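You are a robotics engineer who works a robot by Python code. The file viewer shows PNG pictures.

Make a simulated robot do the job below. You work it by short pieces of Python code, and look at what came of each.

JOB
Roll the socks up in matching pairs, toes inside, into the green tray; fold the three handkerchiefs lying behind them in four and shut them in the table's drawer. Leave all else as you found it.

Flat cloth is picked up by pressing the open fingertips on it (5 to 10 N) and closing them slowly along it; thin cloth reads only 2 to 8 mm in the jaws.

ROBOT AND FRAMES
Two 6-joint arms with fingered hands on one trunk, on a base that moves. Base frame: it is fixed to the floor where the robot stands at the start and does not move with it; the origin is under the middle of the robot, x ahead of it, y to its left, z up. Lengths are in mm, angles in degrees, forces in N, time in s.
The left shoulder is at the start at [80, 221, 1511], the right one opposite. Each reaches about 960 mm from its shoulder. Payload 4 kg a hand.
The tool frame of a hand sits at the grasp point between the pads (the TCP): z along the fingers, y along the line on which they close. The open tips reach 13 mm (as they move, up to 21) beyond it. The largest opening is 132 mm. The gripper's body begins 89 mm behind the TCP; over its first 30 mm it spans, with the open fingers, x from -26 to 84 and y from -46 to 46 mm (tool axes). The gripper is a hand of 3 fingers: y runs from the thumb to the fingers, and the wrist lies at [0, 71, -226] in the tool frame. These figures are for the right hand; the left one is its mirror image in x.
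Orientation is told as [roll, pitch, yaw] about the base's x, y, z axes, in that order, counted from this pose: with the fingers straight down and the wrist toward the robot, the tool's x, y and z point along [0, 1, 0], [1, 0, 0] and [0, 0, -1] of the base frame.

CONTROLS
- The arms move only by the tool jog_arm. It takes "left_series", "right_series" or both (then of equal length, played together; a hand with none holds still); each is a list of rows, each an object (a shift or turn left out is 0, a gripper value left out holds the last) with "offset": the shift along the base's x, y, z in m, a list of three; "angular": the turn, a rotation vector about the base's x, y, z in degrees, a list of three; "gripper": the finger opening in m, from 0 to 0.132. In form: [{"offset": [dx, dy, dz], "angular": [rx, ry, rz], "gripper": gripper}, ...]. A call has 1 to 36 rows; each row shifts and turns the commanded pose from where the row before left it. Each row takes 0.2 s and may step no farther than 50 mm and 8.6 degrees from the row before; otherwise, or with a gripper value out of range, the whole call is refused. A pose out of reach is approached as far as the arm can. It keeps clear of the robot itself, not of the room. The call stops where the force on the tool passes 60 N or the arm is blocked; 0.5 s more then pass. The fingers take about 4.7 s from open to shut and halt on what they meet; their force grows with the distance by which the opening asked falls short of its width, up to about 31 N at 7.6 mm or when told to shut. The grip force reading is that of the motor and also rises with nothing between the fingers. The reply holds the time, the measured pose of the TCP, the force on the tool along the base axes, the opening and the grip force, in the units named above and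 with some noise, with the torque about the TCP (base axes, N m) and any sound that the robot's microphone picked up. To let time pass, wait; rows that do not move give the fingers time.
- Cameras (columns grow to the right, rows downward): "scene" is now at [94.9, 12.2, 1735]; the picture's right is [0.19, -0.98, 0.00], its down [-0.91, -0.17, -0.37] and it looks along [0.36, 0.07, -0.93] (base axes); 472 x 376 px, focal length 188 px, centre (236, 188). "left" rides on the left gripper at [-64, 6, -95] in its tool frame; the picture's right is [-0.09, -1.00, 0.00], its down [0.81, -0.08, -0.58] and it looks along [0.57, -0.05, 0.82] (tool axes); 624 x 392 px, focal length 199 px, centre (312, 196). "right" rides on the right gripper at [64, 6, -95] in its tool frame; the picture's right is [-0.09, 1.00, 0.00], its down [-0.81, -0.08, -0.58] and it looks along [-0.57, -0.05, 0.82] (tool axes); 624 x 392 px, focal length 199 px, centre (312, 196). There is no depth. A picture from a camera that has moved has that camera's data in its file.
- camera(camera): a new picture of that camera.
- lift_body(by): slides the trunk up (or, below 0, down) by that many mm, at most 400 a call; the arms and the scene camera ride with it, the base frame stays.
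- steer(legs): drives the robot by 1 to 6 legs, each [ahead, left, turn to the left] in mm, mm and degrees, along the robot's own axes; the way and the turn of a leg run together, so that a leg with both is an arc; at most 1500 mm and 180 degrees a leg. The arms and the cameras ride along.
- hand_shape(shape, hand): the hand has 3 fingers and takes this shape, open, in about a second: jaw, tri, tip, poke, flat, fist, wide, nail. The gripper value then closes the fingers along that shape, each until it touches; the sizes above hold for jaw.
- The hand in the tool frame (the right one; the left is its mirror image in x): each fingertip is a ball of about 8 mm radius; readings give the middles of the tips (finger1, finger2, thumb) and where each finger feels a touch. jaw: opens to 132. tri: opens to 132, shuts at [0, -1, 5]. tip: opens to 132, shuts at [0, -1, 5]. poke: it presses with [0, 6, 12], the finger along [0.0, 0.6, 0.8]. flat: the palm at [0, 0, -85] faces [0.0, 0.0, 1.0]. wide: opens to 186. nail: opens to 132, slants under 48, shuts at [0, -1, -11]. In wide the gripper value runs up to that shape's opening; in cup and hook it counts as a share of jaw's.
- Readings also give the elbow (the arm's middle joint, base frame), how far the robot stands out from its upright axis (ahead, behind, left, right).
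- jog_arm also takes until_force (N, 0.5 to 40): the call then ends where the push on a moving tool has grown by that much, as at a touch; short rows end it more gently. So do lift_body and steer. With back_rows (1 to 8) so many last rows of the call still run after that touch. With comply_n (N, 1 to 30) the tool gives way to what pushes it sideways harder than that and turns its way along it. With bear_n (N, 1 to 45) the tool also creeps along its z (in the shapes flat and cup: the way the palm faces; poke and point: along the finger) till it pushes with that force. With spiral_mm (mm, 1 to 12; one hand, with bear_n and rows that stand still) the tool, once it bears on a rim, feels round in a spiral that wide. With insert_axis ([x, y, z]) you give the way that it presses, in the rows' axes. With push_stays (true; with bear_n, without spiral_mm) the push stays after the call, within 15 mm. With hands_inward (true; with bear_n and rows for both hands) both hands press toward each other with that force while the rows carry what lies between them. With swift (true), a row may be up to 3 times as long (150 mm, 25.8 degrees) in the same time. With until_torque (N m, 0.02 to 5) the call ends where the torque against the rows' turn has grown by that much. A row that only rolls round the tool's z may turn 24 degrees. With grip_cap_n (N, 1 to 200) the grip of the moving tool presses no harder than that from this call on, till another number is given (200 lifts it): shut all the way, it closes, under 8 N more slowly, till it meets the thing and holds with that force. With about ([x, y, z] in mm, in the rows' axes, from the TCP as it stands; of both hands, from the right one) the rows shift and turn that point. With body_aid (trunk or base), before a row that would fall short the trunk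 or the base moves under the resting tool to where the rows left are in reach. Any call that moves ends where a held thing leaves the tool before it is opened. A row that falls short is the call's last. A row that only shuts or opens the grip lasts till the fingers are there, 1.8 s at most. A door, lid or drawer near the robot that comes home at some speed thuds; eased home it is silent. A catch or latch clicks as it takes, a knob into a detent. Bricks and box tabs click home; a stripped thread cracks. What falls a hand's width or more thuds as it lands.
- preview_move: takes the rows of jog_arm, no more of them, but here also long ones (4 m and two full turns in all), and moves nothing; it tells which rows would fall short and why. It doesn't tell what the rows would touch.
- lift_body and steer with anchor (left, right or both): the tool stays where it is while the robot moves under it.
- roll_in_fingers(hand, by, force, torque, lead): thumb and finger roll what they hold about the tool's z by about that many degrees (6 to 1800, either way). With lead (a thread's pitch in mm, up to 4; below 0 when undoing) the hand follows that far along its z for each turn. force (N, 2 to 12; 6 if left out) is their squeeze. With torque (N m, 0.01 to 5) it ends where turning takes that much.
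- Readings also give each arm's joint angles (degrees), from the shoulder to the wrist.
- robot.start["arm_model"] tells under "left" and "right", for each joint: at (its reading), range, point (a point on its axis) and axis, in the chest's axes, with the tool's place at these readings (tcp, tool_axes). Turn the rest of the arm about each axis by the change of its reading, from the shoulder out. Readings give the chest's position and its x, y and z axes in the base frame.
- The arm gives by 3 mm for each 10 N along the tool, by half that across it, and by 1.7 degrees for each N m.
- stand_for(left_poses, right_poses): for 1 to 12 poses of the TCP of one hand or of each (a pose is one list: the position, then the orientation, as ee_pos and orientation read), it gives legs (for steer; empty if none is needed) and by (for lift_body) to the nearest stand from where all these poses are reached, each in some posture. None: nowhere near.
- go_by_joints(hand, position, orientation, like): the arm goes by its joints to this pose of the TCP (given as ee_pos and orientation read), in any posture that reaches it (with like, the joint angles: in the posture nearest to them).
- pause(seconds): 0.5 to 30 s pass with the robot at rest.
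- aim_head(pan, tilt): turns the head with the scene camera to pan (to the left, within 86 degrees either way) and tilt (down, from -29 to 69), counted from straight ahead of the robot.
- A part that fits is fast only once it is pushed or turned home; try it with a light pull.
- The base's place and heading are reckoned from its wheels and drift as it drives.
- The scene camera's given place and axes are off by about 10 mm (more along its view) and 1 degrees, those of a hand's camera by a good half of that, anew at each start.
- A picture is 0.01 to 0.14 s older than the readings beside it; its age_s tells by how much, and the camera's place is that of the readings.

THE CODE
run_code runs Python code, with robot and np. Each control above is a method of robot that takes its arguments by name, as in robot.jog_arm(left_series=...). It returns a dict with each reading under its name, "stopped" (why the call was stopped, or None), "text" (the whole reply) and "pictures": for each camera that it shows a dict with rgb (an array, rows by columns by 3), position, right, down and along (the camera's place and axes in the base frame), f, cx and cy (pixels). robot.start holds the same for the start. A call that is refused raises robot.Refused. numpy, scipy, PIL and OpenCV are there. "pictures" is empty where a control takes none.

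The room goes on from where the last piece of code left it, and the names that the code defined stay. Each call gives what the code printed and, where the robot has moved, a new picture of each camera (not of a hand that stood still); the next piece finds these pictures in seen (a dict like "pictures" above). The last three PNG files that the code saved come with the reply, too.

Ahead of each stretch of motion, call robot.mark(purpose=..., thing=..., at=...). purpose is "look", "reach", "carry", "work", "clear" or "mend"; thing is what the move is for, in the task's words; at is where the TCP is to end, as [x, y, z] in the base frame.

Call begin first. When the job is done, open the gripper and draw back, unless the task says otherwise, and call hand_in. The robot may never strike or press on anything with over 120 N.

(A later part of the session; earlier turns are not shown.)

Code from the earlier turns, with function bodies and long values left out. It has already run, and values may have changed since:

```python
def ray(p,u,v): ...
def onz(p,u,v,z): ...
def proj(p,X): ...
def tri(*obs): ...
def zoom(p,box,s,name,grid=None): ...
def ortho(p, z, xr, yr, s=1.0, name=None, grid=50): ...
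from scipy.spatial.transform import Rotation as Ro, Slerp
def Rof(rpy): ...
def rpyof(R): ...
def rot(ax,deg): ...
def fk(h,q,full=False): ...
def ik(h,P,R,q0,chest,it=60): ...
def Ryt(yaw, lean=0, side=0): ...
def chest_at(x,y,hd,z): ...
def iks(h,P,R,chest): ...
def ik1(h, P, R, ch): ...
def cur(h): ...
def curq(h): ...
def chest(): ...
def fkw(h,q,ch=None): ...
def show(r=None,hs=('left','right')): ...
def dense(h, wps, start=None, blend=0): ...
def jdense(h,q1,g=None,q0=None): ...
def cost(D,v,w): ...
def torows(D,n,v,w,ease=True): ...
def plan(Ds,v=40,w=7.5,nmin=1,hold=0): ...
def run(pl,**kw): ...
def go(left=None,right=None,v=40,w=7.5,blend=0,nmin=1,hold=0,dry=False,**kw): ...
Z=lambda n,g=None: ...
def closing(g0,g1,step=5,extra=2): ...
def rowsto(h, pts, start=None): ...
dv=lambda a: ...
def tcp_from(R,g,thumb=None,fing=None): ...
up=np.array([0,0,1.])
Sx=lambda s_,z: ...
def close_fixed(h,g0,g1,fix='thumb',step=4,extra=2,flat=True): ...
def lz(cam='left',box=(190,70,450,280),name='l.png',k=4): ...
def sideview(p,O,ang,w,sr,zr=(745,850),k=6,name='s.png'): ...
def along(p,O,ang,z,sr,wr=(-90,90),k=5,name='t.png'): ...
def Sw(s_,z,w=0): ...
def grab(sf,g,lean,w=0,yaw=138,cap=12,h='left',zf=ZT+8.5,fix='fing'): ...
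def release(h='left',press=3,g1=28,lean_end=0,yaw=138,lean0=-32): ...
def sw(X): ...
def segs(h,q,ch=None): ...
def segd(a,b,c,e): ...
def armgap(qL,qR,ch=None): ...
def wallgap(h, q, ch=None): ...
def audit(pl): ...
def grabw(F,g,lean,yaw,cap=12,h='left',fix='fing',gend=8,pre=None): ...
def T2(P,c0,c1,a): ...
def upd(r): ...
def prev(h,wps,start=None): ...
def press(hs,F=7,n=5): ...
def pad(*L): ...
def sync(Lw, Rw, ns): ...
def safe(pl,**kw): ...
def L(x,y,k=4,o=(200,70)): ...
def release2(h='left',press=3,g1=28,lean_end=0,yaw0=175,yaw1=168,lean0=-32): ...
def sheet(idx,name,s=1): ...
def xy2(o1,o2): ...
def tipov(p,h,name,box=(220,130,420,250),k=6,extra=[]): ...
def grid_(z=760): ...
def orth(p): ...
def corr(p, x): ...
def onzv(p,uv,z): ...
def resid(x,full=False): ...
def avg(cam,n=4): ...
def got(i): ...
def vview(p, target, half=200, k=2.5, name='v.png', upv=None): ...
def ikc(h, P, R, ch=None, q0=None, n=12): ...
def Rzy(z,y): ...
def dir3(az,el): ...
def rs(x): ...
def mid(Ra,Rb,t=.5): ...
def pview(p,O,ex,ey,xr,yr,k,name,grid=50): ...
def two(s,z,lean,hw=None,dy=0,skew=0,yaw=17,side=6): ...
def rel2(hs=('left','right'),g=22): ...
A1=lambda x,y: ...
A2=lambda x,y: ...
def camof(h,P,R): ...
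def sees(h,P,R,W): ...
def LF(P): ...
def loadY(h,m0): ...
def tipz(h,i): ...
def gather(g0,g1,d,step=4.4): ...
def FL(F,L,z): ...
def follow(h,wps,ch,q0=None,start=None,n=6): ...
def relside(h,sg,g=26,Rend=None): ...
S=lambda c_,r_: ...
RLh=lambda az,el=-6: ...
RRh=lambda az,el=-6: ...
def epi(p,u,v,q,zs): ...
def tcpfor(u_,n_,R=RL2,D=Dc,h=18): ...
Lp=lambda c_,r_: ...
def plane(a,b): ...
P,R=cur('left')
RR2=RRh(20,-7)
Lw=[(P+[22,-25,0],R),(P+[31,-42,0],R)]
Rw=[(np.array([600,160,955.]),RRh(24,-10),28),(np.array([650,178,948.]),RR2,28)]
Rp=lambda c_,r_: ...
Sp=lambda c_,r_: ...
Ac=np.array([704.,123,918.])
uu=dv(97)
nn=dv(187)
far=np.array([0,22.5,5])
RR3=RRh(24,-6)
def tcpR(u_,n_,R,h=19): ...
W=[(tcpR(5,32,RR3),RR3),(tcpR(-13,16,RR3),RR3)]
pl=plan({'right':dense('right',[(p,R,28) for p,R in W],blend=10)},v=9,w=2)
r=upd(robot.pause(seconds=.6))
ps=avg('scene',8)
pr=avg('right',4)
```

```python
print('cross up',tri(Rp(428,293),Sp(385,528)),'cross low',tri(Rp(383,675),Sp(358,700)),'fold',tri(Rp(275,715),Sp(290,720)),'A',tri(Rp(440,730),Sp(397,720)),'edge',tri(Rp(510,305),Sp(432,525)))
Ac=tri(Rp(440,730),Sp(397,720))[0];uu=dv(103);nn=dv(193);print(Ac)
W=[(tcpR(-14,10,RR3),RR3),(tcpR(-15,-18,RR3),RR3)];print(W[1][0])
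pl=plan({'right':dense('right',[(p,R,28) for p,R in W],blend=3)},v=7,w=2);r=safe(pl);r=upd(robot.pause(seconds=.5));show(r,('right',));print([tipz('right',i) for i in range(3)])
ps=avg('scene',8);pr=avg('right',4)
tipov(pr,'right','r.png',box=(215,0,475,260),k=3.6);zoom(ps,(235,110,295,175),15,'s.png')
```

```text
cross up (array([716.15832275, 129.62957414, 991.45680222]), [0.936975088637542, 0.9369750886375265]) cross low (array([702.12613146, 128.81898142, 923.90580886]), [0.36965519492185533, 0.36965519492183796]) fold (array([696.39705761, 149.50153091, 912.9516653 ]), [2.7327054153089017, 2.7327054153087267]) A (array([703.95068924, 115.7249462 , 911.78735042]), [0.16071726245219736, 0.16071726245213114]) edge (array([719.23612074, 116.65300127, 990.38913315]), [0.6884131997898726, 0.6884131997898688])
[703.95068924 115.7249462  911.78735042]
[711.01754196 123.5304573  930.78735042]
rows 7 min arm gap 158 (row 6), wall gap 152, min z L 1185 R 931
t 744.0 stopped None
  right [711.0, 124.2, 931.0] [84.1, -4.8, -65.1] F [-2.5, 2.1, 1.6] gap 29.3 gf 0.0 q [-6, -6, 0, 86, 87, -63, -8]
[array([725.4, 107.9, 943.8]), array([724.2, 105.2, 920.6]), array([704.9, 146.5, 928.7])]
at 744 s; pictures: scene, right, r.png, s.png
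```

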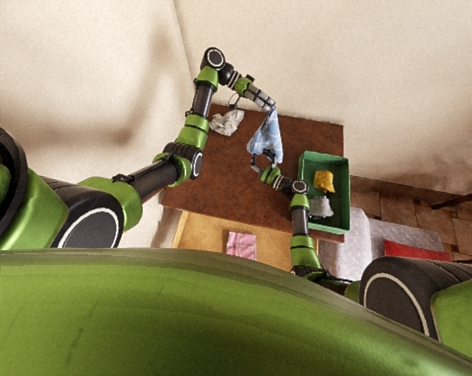

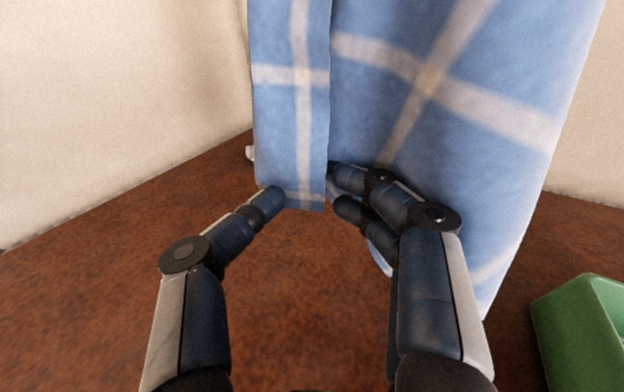

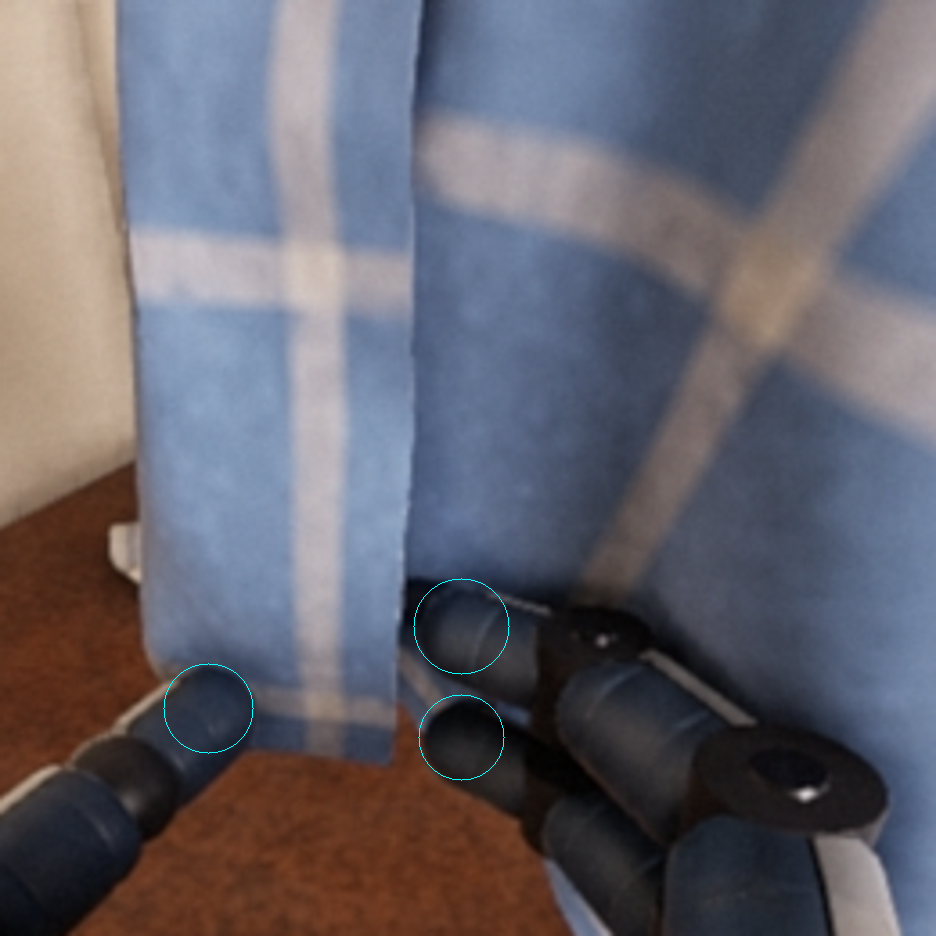

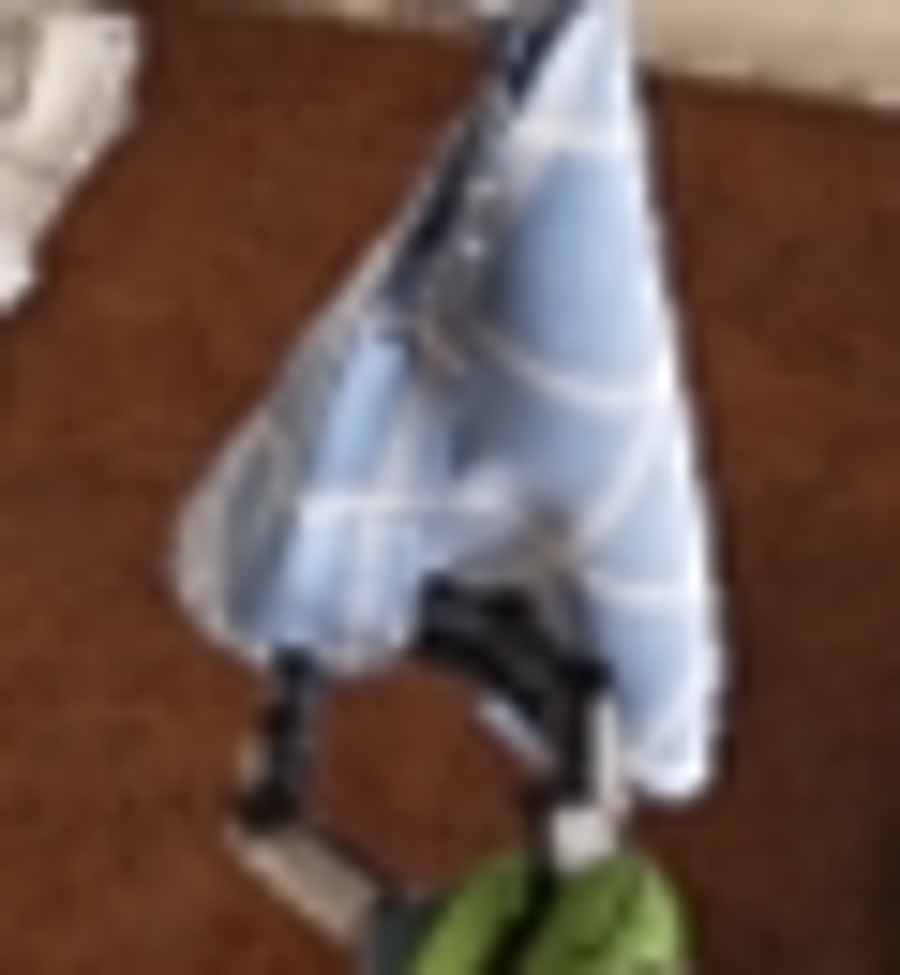

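```python
print('A',tri(Rp(390,763),Sp(400,660)),'cross low',tri(Rp(322,708),Sp(357,640)),'cross up',tri(Rp(315,280),Sp(372,505)))
P,R=cur('right');tp=P+R@far;RR4=RRh(44,-6);P2=tp+dv(13)*3-RR4@far;P2[2]=P[2]+2;print(P2,ikc('right',P2,RR4))
pl=plan({'right':dense('right',[(P2,RR4,30)])},v=7,w=4);r=safe(pl);r=upd(robot.pause(seconds=.5));show(r,('right',));print([tipz('right',i) for i in range(3)])
ps=avg('scene',8);pr=avg('right',4)
tipov(pr,'right','r.png',box=(215,0,475,260),k=3.6);zoom(ps,(235,110,295,175),15,'s.png')
```

```text
A (array([723.11114797, 117.22229354, 912.03543301]), [2.029867627562638, 2.029867627562674]) cross low (array([722.37283186, 131.46072781, 921.85271491]), [1.8888295822750438, 1.8888295822749626]) cross up (array([723.86311423, 133.52268495, 991.74264078]), [1.329561270225565, 1.329561270225456])
[708.59786715 119.12129938 933.        ] ([2, 4, 0, 75, 82, -90, -11], True, 25)
rows 6 min arm gap 158 (row 0), wall gap 152, min z L 1185 R 931
t 746.4 stopped None
  right [708.8, 118.5, 933.5] [84.1, -4.6, -45.8] F [-2.2, 2.2, 2.1] gap 30.8 gf 0.1 q [2, 4, 0, 76, 82, -90, -11]
[array([728.4, 106.9, 946.5]), array([729., 104., 923.]), array([694.8, 138.4, 930.9])]
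at 746 s; pictures: scene, right, r.png, s.png
```

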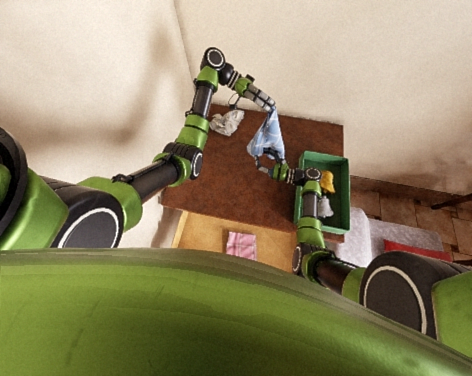

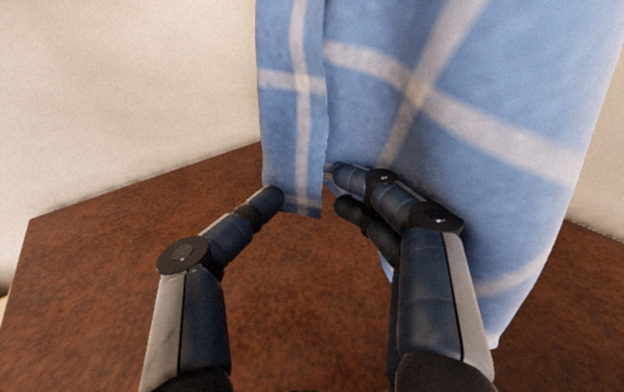

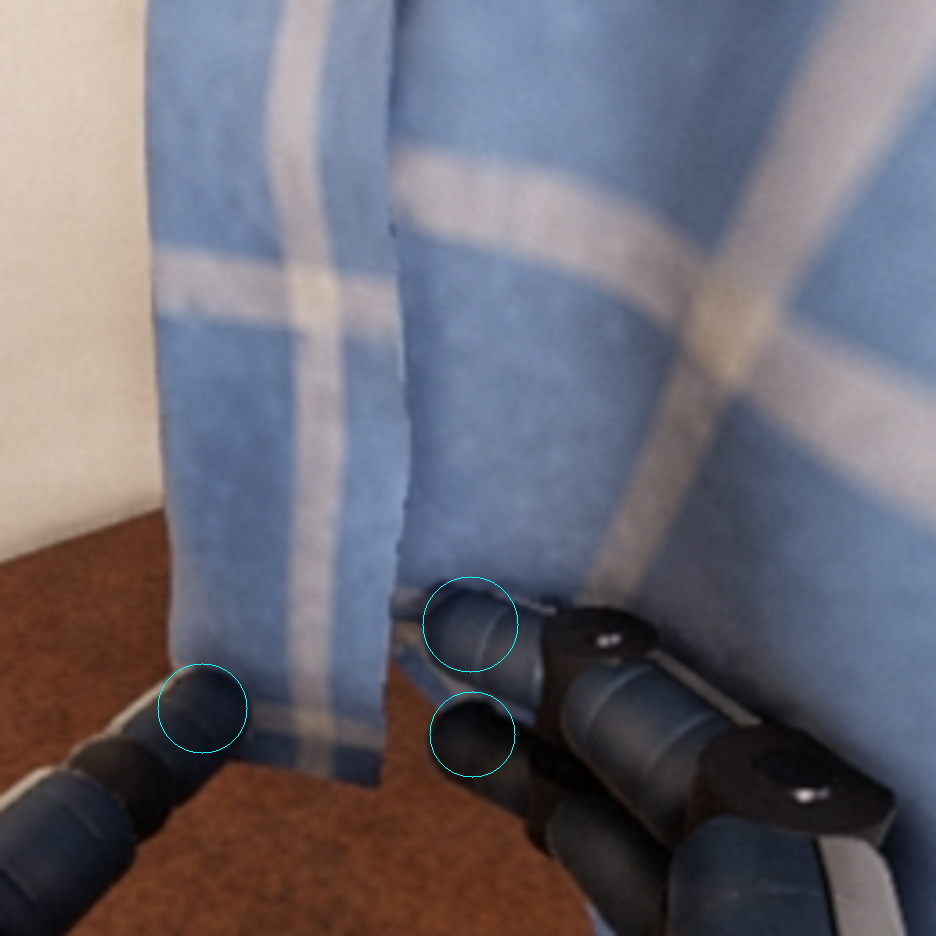

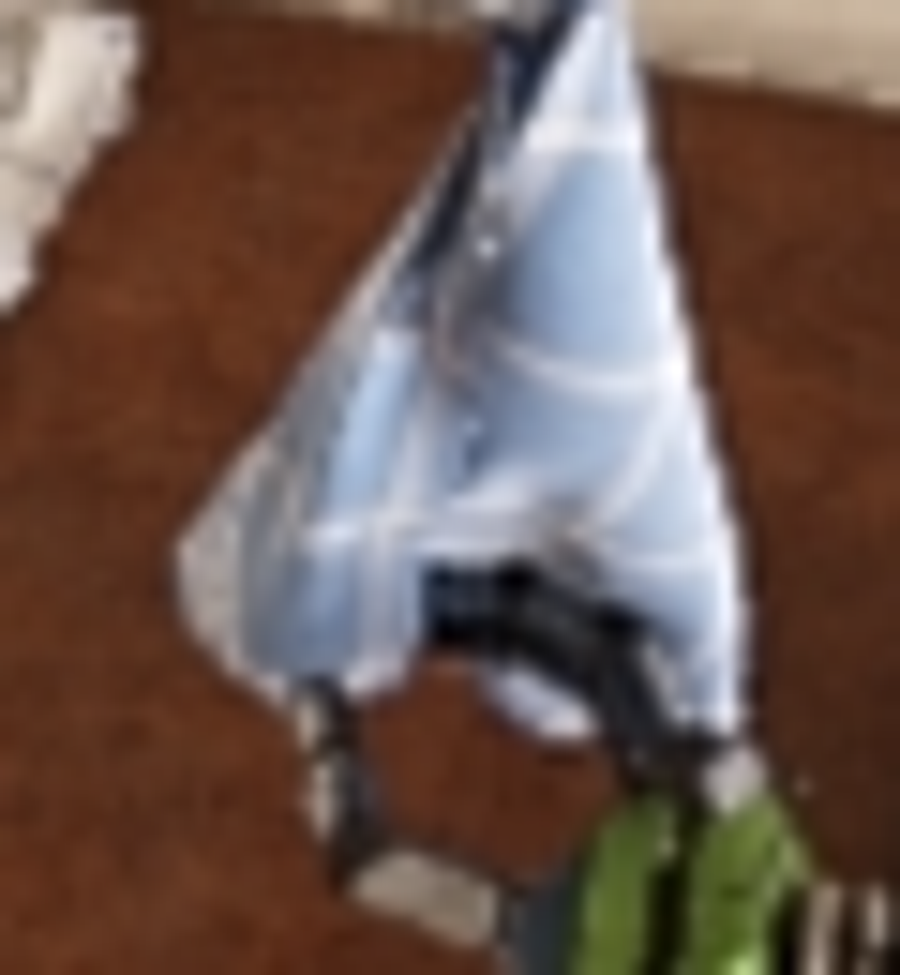

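```python
print('A',tri(Rp(378,786),Sp(402,685)),'cross low',tri(Rp(313,728),Sp(365,675)),'cross up',tri(Rp(313,298),Sp(385,525)))
P,R=cur('right')
r=upd(robot.jog_arm(right_series=[{'offset':(d/1000).tolist()} for d in (dv(50)*3,dv(75)*4,dv(90)*5,dv(95)*5,dv(100)*2)]));r=upd(robot.pause(seconds=.5));show(r,('right',));print([tipz('right',i) for i in range(3)])
ps=avg('scene',8);pr=avg('right',4)
tipov(pr,'right','r.png',box=(215,0,475,260),k=3.6);zoom(ps,(235,110,295,175),15,'s.png')
```

```text
A (array([716.06883463, 115.02228391, 911.84341422]), [0.5779740528781648, 0.5779740528783925]) cross low (array([711.29640396, 127.39784715, 922.59006588]), [0.6226091301147032, 0.6226091301147869]) cross up (array([716.88173135, 130.15899366, 992.58734225]), [0.6678495066956558, 0.6678495066956233])
t 748.4 stopped None
  right [710.6, 136.8, 933.3] [84.1, -4.6, -45.8] F [-1.9, 1.9, 1.9] gap 30.8 gf 0.2 q [0, 4, 0, 76, 83, -88, -10]
[array([730.2, 125.2, 946.3]), array([730.8, 122.3, 922.8]), array([696.6, 156.7, 930.7])]
at 748 s; pictures: scene, right, r.png, s.png
```

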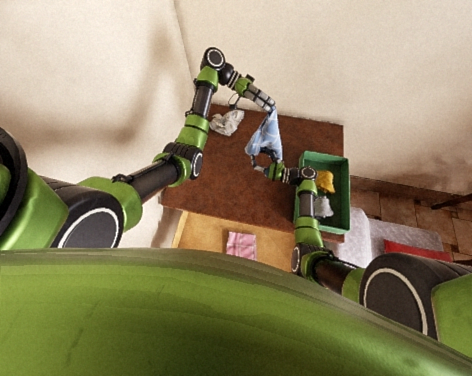

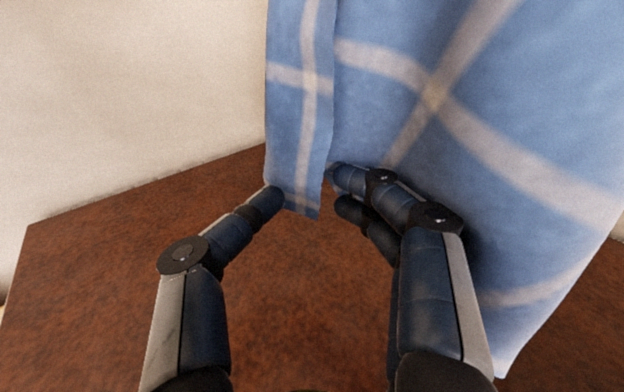

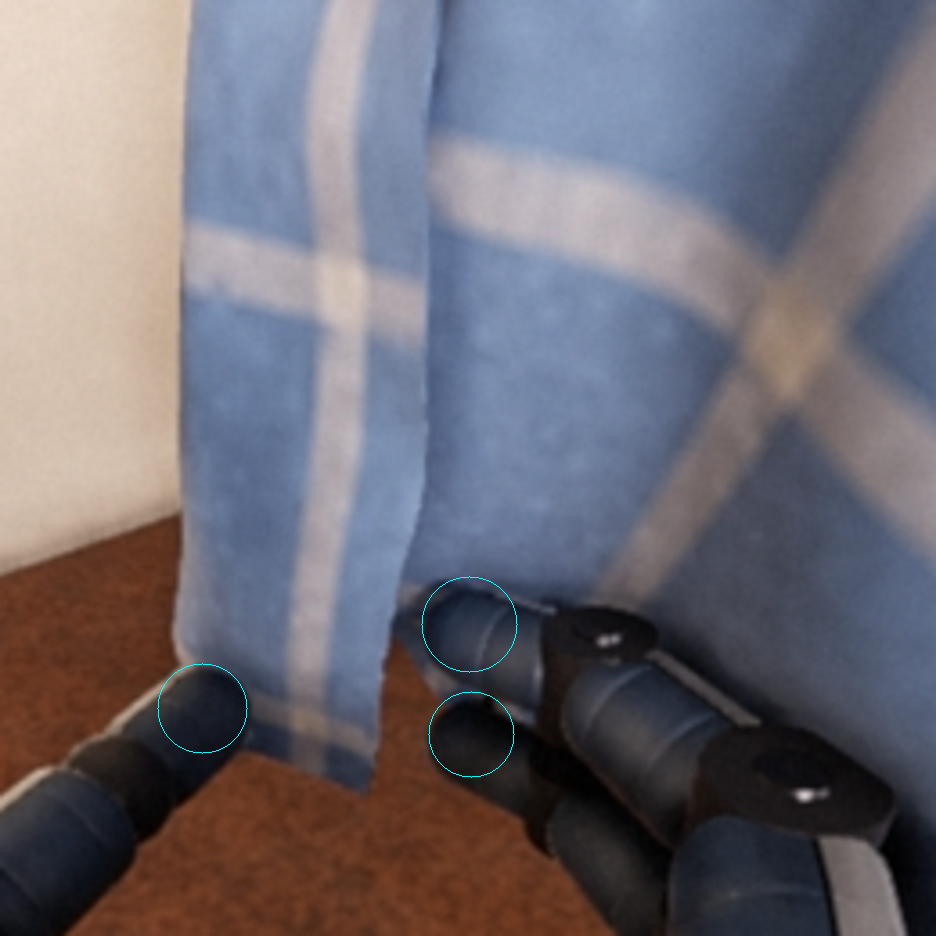

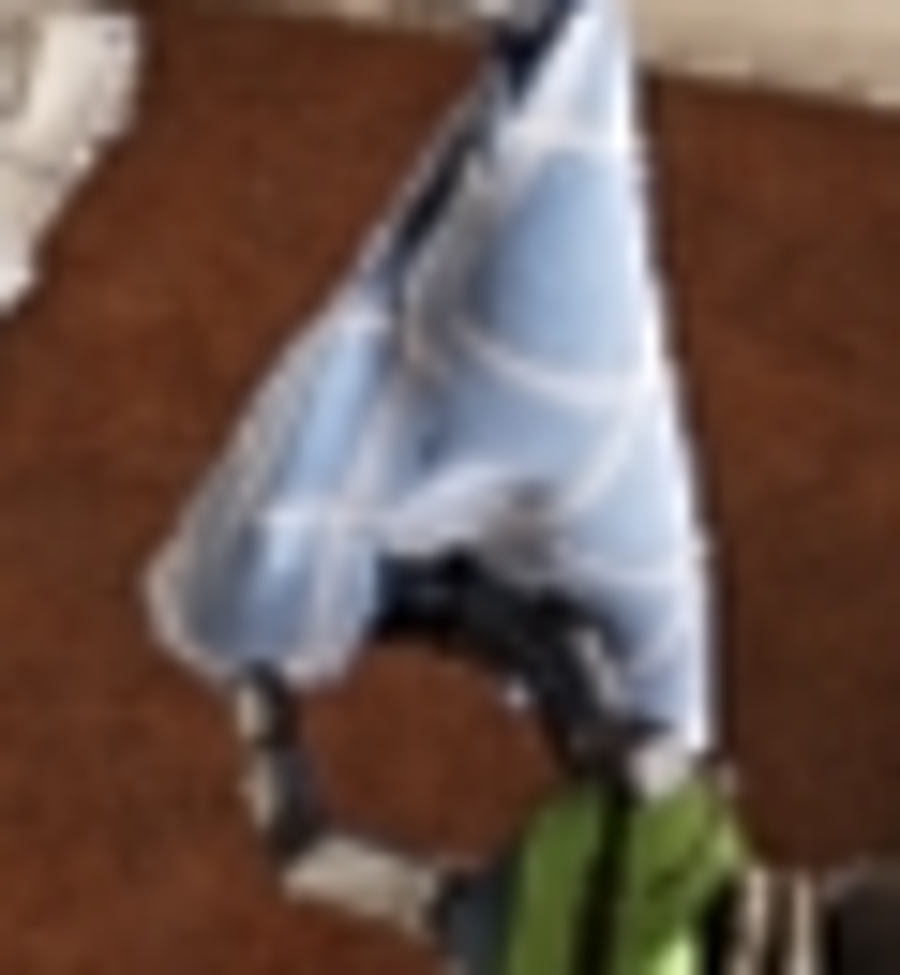

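```python
P,R=cur('right')
for nm,a,b in(('A',(367,793),(343,672)),('cross low',(305,718),(318,660)),('cross up',(342,295),(345,515)),('edge up',(423,315),(392,522)),('fold up',(188,255),(268,520))):
    W,e=tri(Rp(*a),Sp(*b));print(nm,W.round(),np.round(e,1),(R.T@(W-P)).round())
print(r['right_fingertips'],r.get('right_touch'))
```

```text
A [716. 134. 913.] [2. 2.] [-21.   5.   4.]
cross low [709. 143. 930.] [1.2 1.2] [-2. -5.  3.]
cross up [718. 142. 994.] [0.5 0.5] [61.  6.  2.]
edge up [717. 128. 994.] [0.5 0.5] [59. 15. -7.]
fold up [711. 163. 997.] [0.2 0.2] [ 67. -14.  12.]
[[11.7, 23.0, 4.8], [-11.9, 23.6, 5.6], [-0.3, -24.2, 3.9]] None
at 748 s; pictures: none, as the robot has not moved
```

```python
P,R=cur('right');ty,tz=R[:,1]*[1,1,0],R[:,2]*[1,1,0]
rows=[{'gripper':g/1000,'offset':((-ty*2.5)/1000).tolist()} for g in (36,41,46,51,56)]+[{'offset':((tz*s+ty*1)/1000).tolist()} for s in (4,5,4)]
r=upd(robot.jog_arm(right_series=rows));r=upd(robot.pause(seconds=.5));show(r,('right',));print(r['right_fingertips'])
ps=avg('scene',8);pr=avg('right',4)
tipov(pr,'right','r.png',box=(215,0,475,260),k=3.6);zoom(ps,(235,110,295,175),15,'s.png')
```

```text
t 750.9 stopped None
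  right [713.6, 152.5, 933.0] [84.1, -4.6, -45.8] F [-2.6, 1.8, 2.0] gap 55.9 gf 0.1 q [-3, 4, 0, 75, 83, -85, -10]
[[12.3, 35.7, 5.0], [-12.1, 35.6, 5.0], [0.2, -37.3, 4.3]]
at 751 s; pictures: scene, right, r.png, s.png
```

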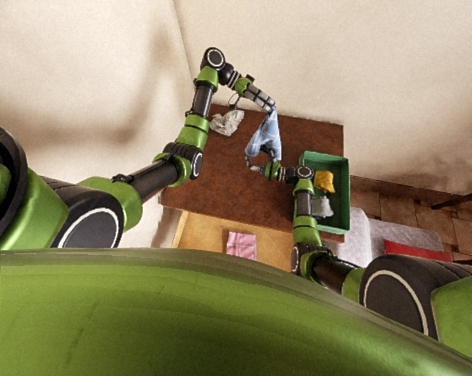

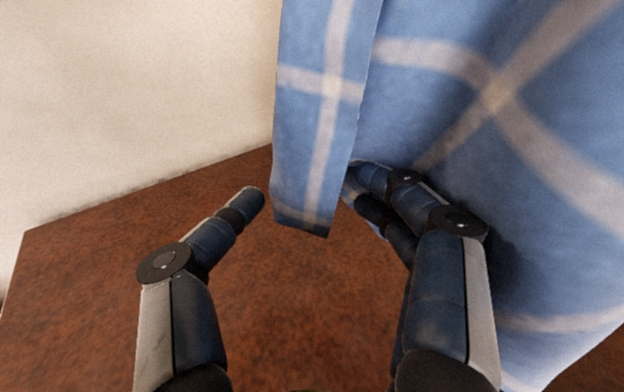

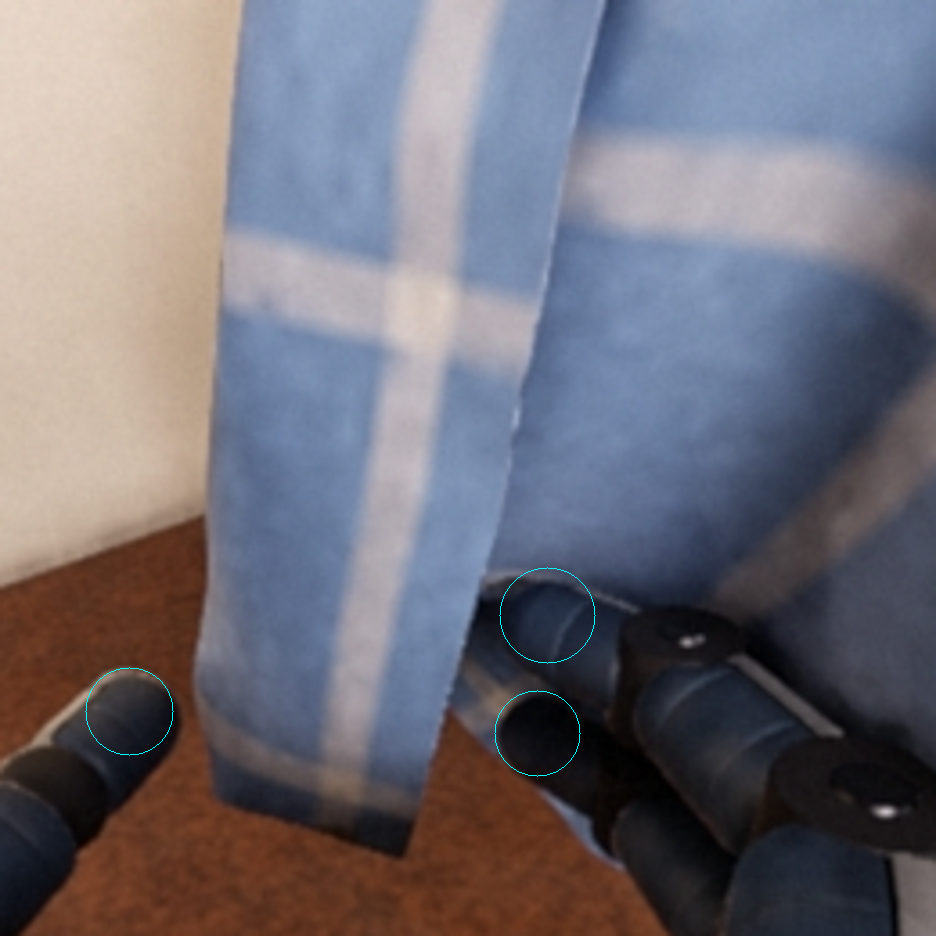

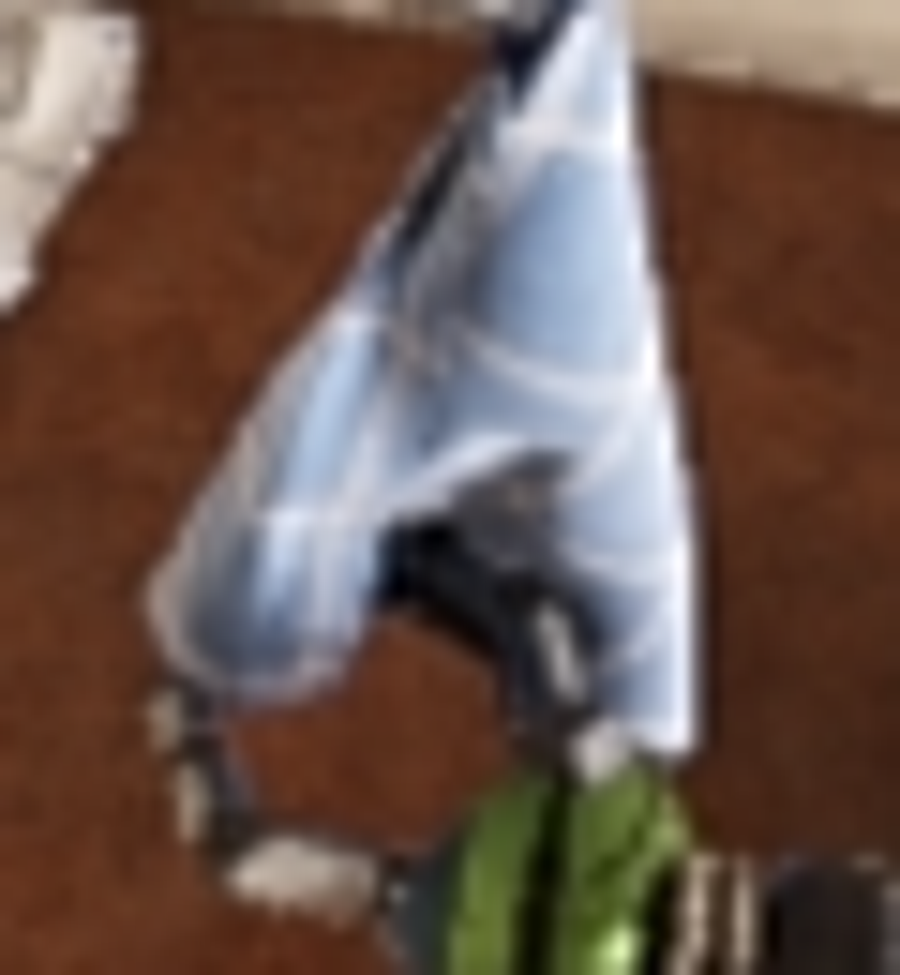

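```python
rows=[{'offset':((-ty*s)/1000).tolist()} for s in (4,7,8,8,6,3)]
r=upd(robot.jog_arm(right_series=rows));r=upd(robot.pause(seconds=.5));show(r,('right',))
ps=avg('scene',8);pr=avg('right',4)
tipov(pr,'right','r.png',box=(215,0,475,260),k=3.6);zoom(ps,(235,110,295,175),15,'s.png')
```

```text
t 753.4 stopped None
  right [688.2, 178.1, 933.2] [84.1, -4.6, -45.8] F [-1.7, 2.2, 2.4] gap 55.9 gf 0.0 q [-6, 0, 0, 80, 84, -82, -9]
at 755 s; pictures: scene, right, r.png, s.png
```

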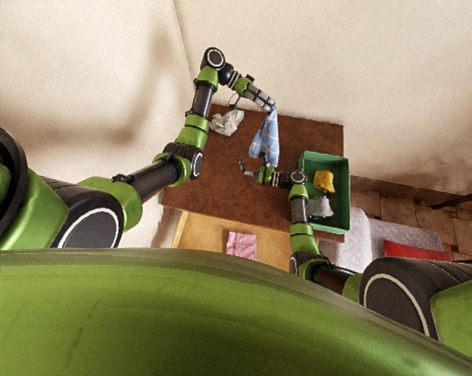

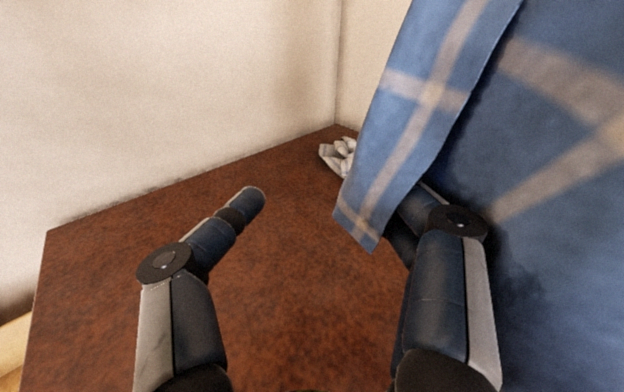

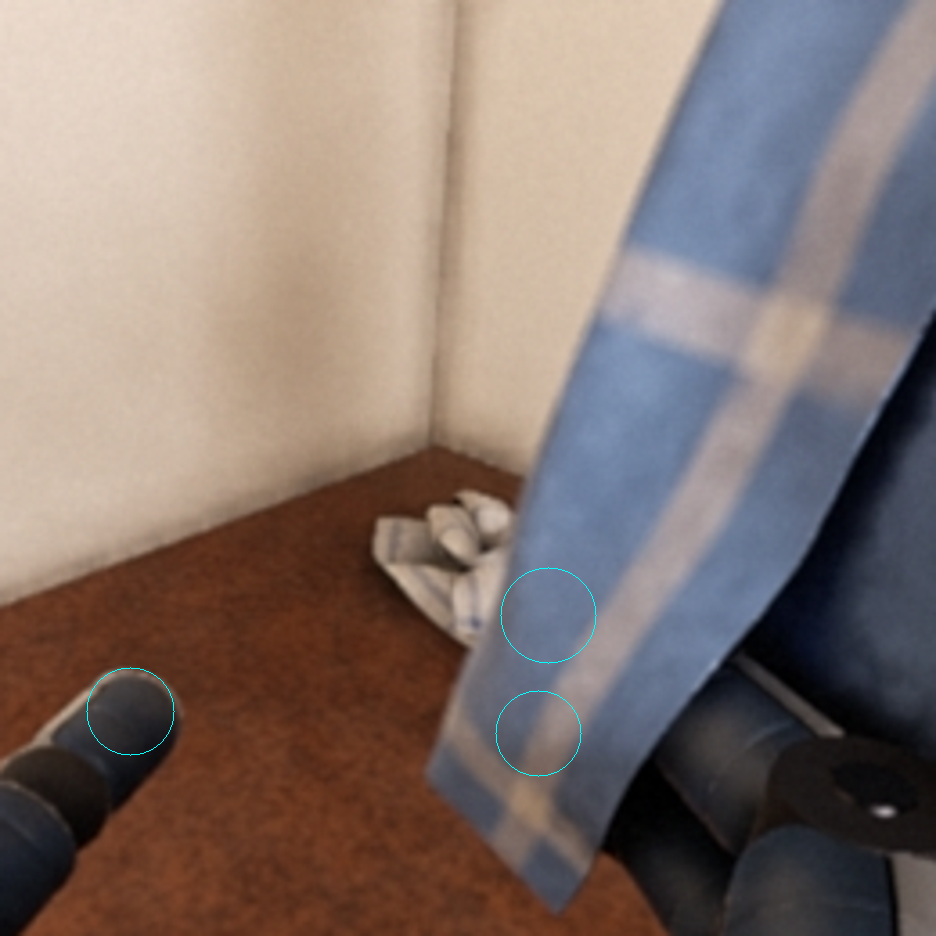

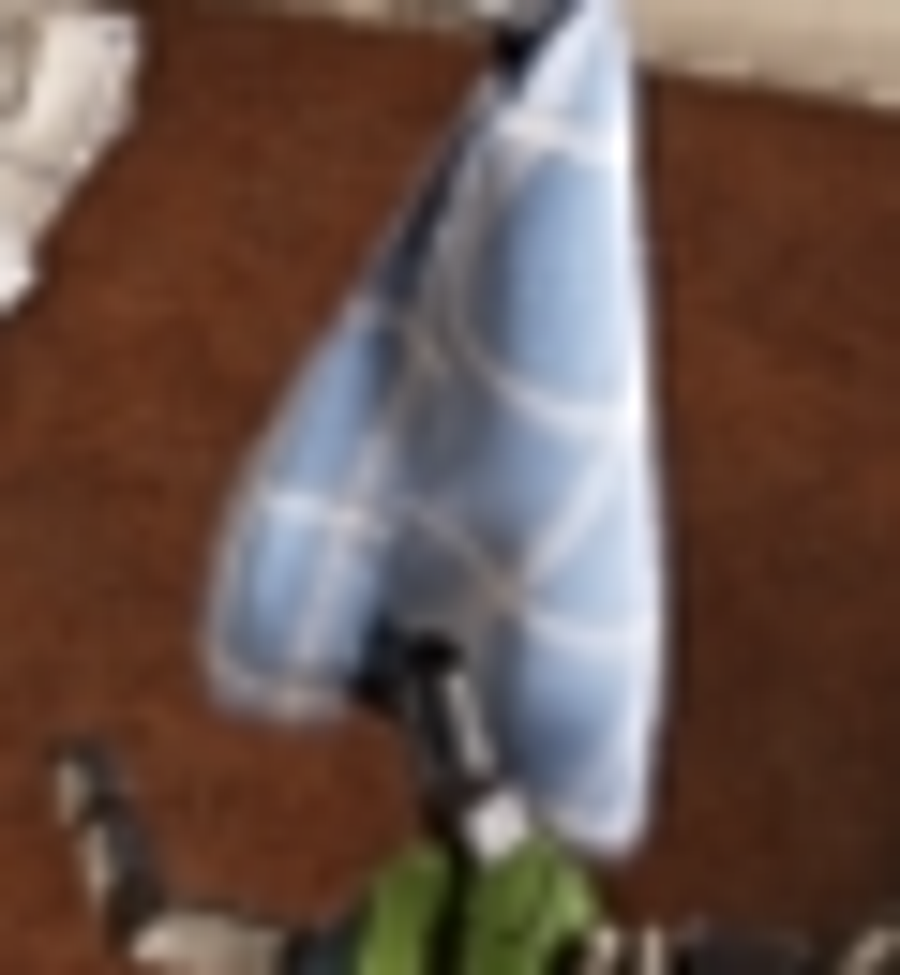

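```python
P,R=cur('right')
for nm,a,b in(('A',(558,912),(335,715)),('cross low',(528,803),(297,695)),('fold low',(428,772),(225,700)),('cross up',(787,338),(345,510)),('edge up',(900,370),(385,525)),('fold up',(612,285),(265,497))):
    W,e=tri(Rp(*a),Sp(*b));print(nm,W.round(),np.round(e,1),(R.T@(W-P)).round())
```

```text
A [702. 135. 907.] [4. 4.] [-31.  38. -17.]
cross low [703. 147. 921.] [0.3 0.3] [-16.  31.  -9.]
fold low [703. 169. 914.] [0.5 0.5] [-20.  16.   6.]
cross up [722. 140. 991.] [2. 2.] [53. 55. -8.]
edge up [718. 128. 991.] [2.4 2.4] [ 51.  61. -19.]
fold up [723. 163. 993.] [2.1 2.1] [58. 39.  8.]
at 755 s; pictures: none, as the robot has not moved
```

```python
robot.mark(purpose='work',thing="blue handkerchief",at=(P+ty*26-tz*5-up*7).round().tolist())
n=11;gs=np.linspace(56,0,n+1)[1:]
rows=[{'gripper':g/1000,'offset':((ty*24/n+((-tz*5-up*7)/4 if k<4 else 0))/1000).tolist()} for k,g in enumerate(gs)]+Z(3,0)
r=upd(robot.jog_arm(right_series=rows,grip_cap_n=15));show(r,('right',))
ps=avg('scene',8);pr=avg('right',4)
tipov(pr,'right','r.png',box=(215,0,475,260),k=3.6);zoom(ps,(235,110,295,175),15,'s.png')
```

```text
t 758.3 stopped None
  right [701.6, 157.2, 926.0] [84.1, -4.6, -45.8] F [-1.8, 2.6, 2.7] gap 0.0 gf 14.8 q [-3, 2, 0, 76, 83, -85, -11]
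at 760 s; pictures: scene, right, r.png, s.png
```

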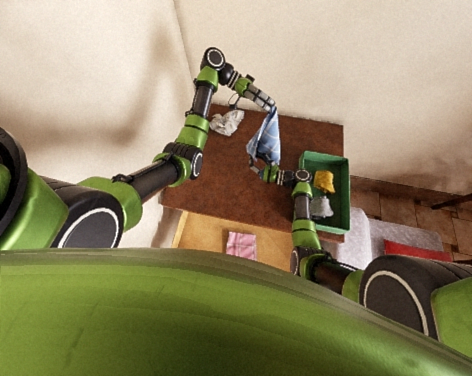

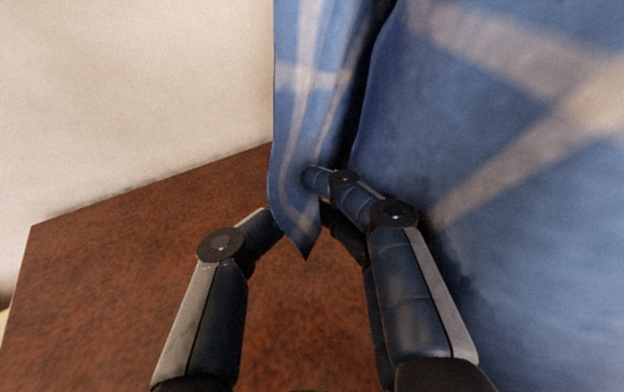

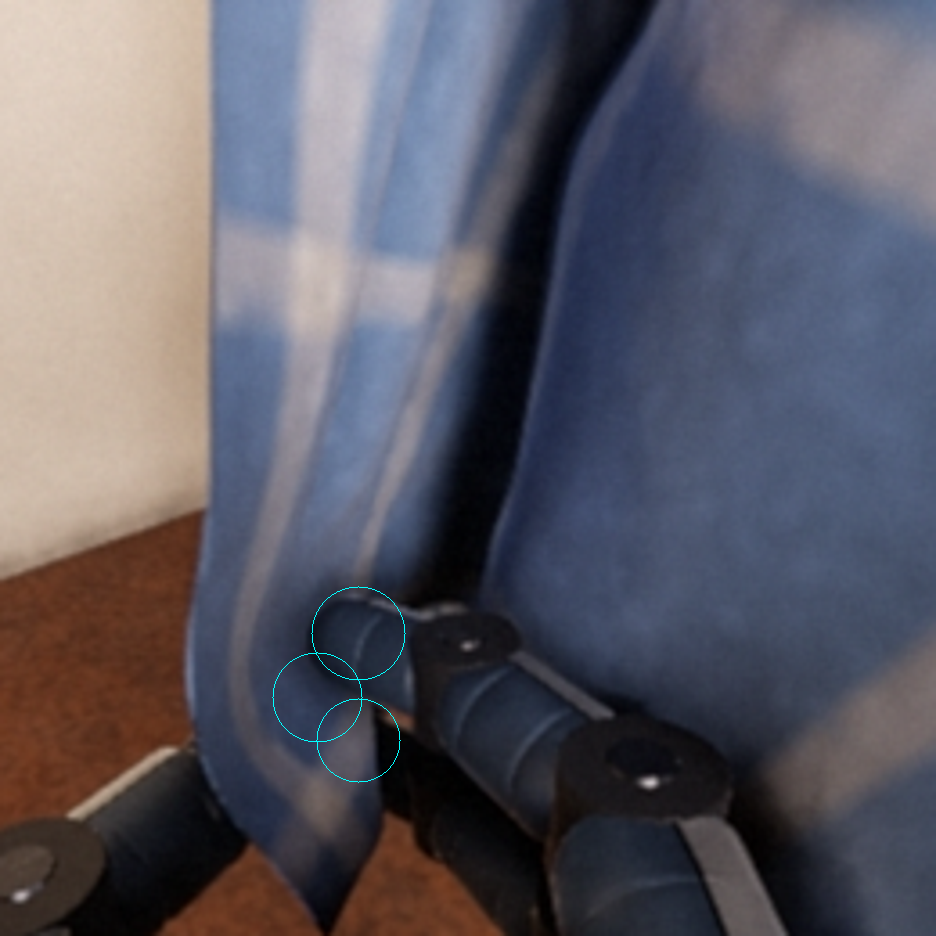

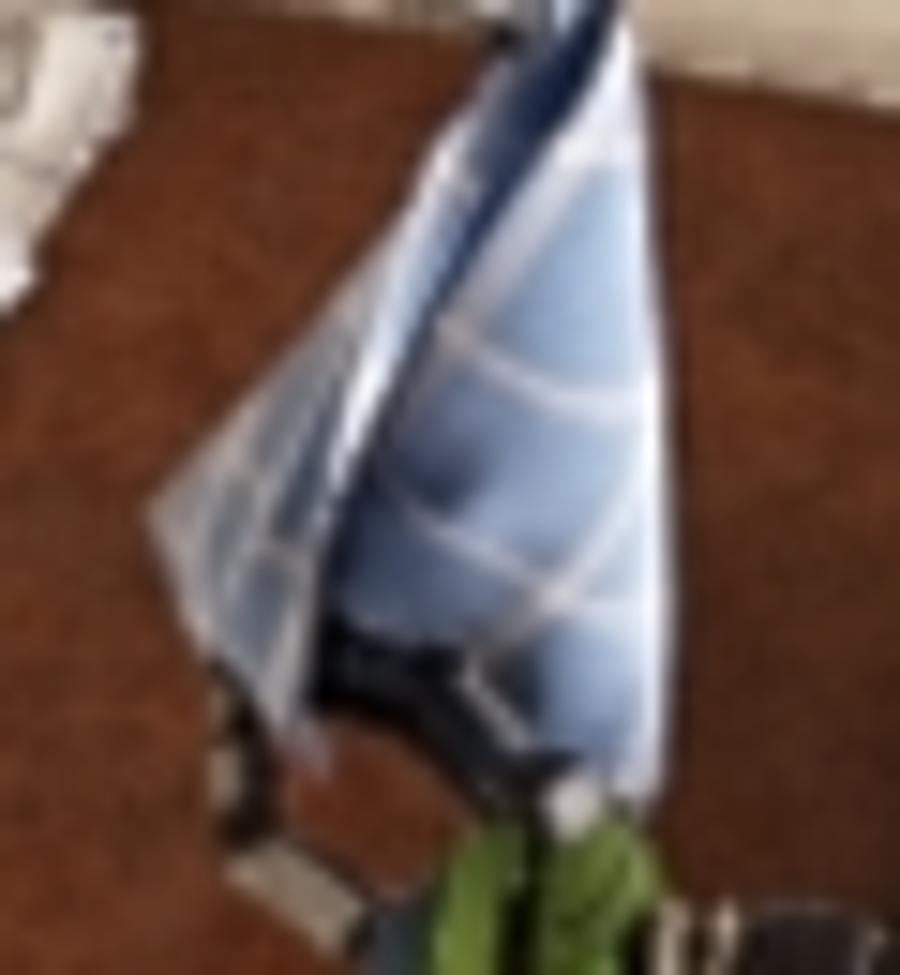

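```python
RLa=cur('left')[1];RRa=cur('right')[1];RLt=Ryt(-22,-64,6);RRt=Ryt(12,-64,-6)
print(np.linalg.norm(Ro.from_matrix(RLt@RLa.T).as_rotvec(degrees=True)),np.linalg.norm(Ro.from_matrix(RRt@RRa.T).as_rotvec(degrees=True)))
RLm=rot([0,0,1],-62)@Ryt(-4,-88,10)
Lw=[(np.array([735,140,1168.]),mid(RLa,RLm,.55)),(np.array([730,205,1140.]),mid(RLm,RLt,.15)),(np.array([722,256,1098.]),RLt)]
Rw=[(np.array([630,135,955.]),RRh(32,-12)),(np.array([650,65,995.]),mid(RRh(26,-14),RRt,.4)),(np.array([698,10,1082.]),RRt)]
print(follow('left',Lw,chest()));print(follow('right',Rw,chest()))
pl=sync(Lw,Rw,[7,8,9]);a=audit(pl)
PL,PR=cur('left')[0].copy(),cur('right')[0].copy();ds=[]
for a_,b_ in zip(pl['left_series'],pl['right_series']):
    PL+=np.array(a_['offset'])*1000;PR+=np.array(b_['offset'])*1000;ds.append(round(np.linalg.norm(PL-PR)))
print(ds,max(np.linalg.norm(x['angular']) for x in pl['left_series']+pl['right_series']))
print(robot.preview_move(**pl)['text'][:300])
```

```text
122.10734908591265 77.34565540977698
[([2, 20, 0, 95, 57, -97, -78], True, 15), ([5, 7, 0, 118, 43, -101, -37], True, 14), ([-7, 1, 0, 130, 10, -108, -4], True, 7)]
[([-4, -15, 0, 102, 78, -74, 4], True, 32), ([1, -14, 0, 118, 49, -85, 9], True, 29), ([-4, 0, 0, 129, 11, -106, -7], True, 9)]
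rows 26 min arm gap 138 (row 24), wall gap 126, min z L 1098 R 927
[262, 258, 253, 248, 245, 242, 239, 236, 230, 223, 218, 214, 212, 212, 214, 215, 213, 212, 212, 214, 218, 223, 230, 238, 245, 248] 6.182240682967014
every row is in reach
left fingertips at the last pose, as now bent (base frame): [[721.0, 244.0, 1100.0], [729.0, 266.0, 1097.0], [722.0, 256.0, 1091.0]]
right fingertips at the last pose, as now bent (base frame): [[702.0, 23.0, 1083.0], [707.0, -1.0, 1080.0], [699.0, 11.0, 1076.0]]
at 762 s; pictures: scene
```

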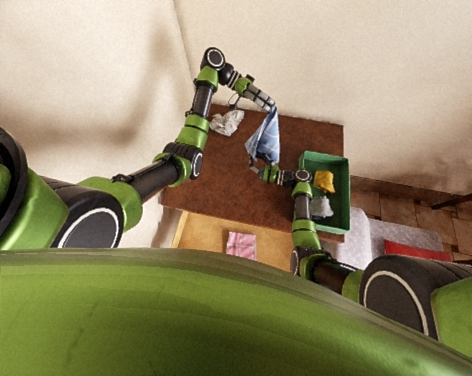

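```python
robot.mark(purpose='work',thing="blue handkerchief",at=[698,10,1082])
r=run(pl);r=upd(robot.pause(seconds=.6));show(r)
ps=avg('scene',6);pl_=avg('left',3);pr=avg('right',3)
zoom(ps,(195,85,335,200),7,'s.png');zoom(pr,(0,0,624,392),2,'r.png');zoom(pl_,(0,0,624,392),2,'l.png')
```

```text
t 768.6 stopped None
  left [721.7, 256.5, 1097.9] [-13.5, -63.0, -9.7] F [4.0, 0.6, 0.1] gap 0.0 gf 14.8 q [-7, 1, 0, 130, 10, -109, -3]
  right [697.8, 9.4, 1082.3] [12.8, -63.3, 0.2] F [-2.2, 2.6, 1.4] gap 0.0 gf 15.4 q [-4, 0, 0, 129, 11, -106, -7]
at 770 s; pictures: scene, right, left, s.png, r.png, l.png
```

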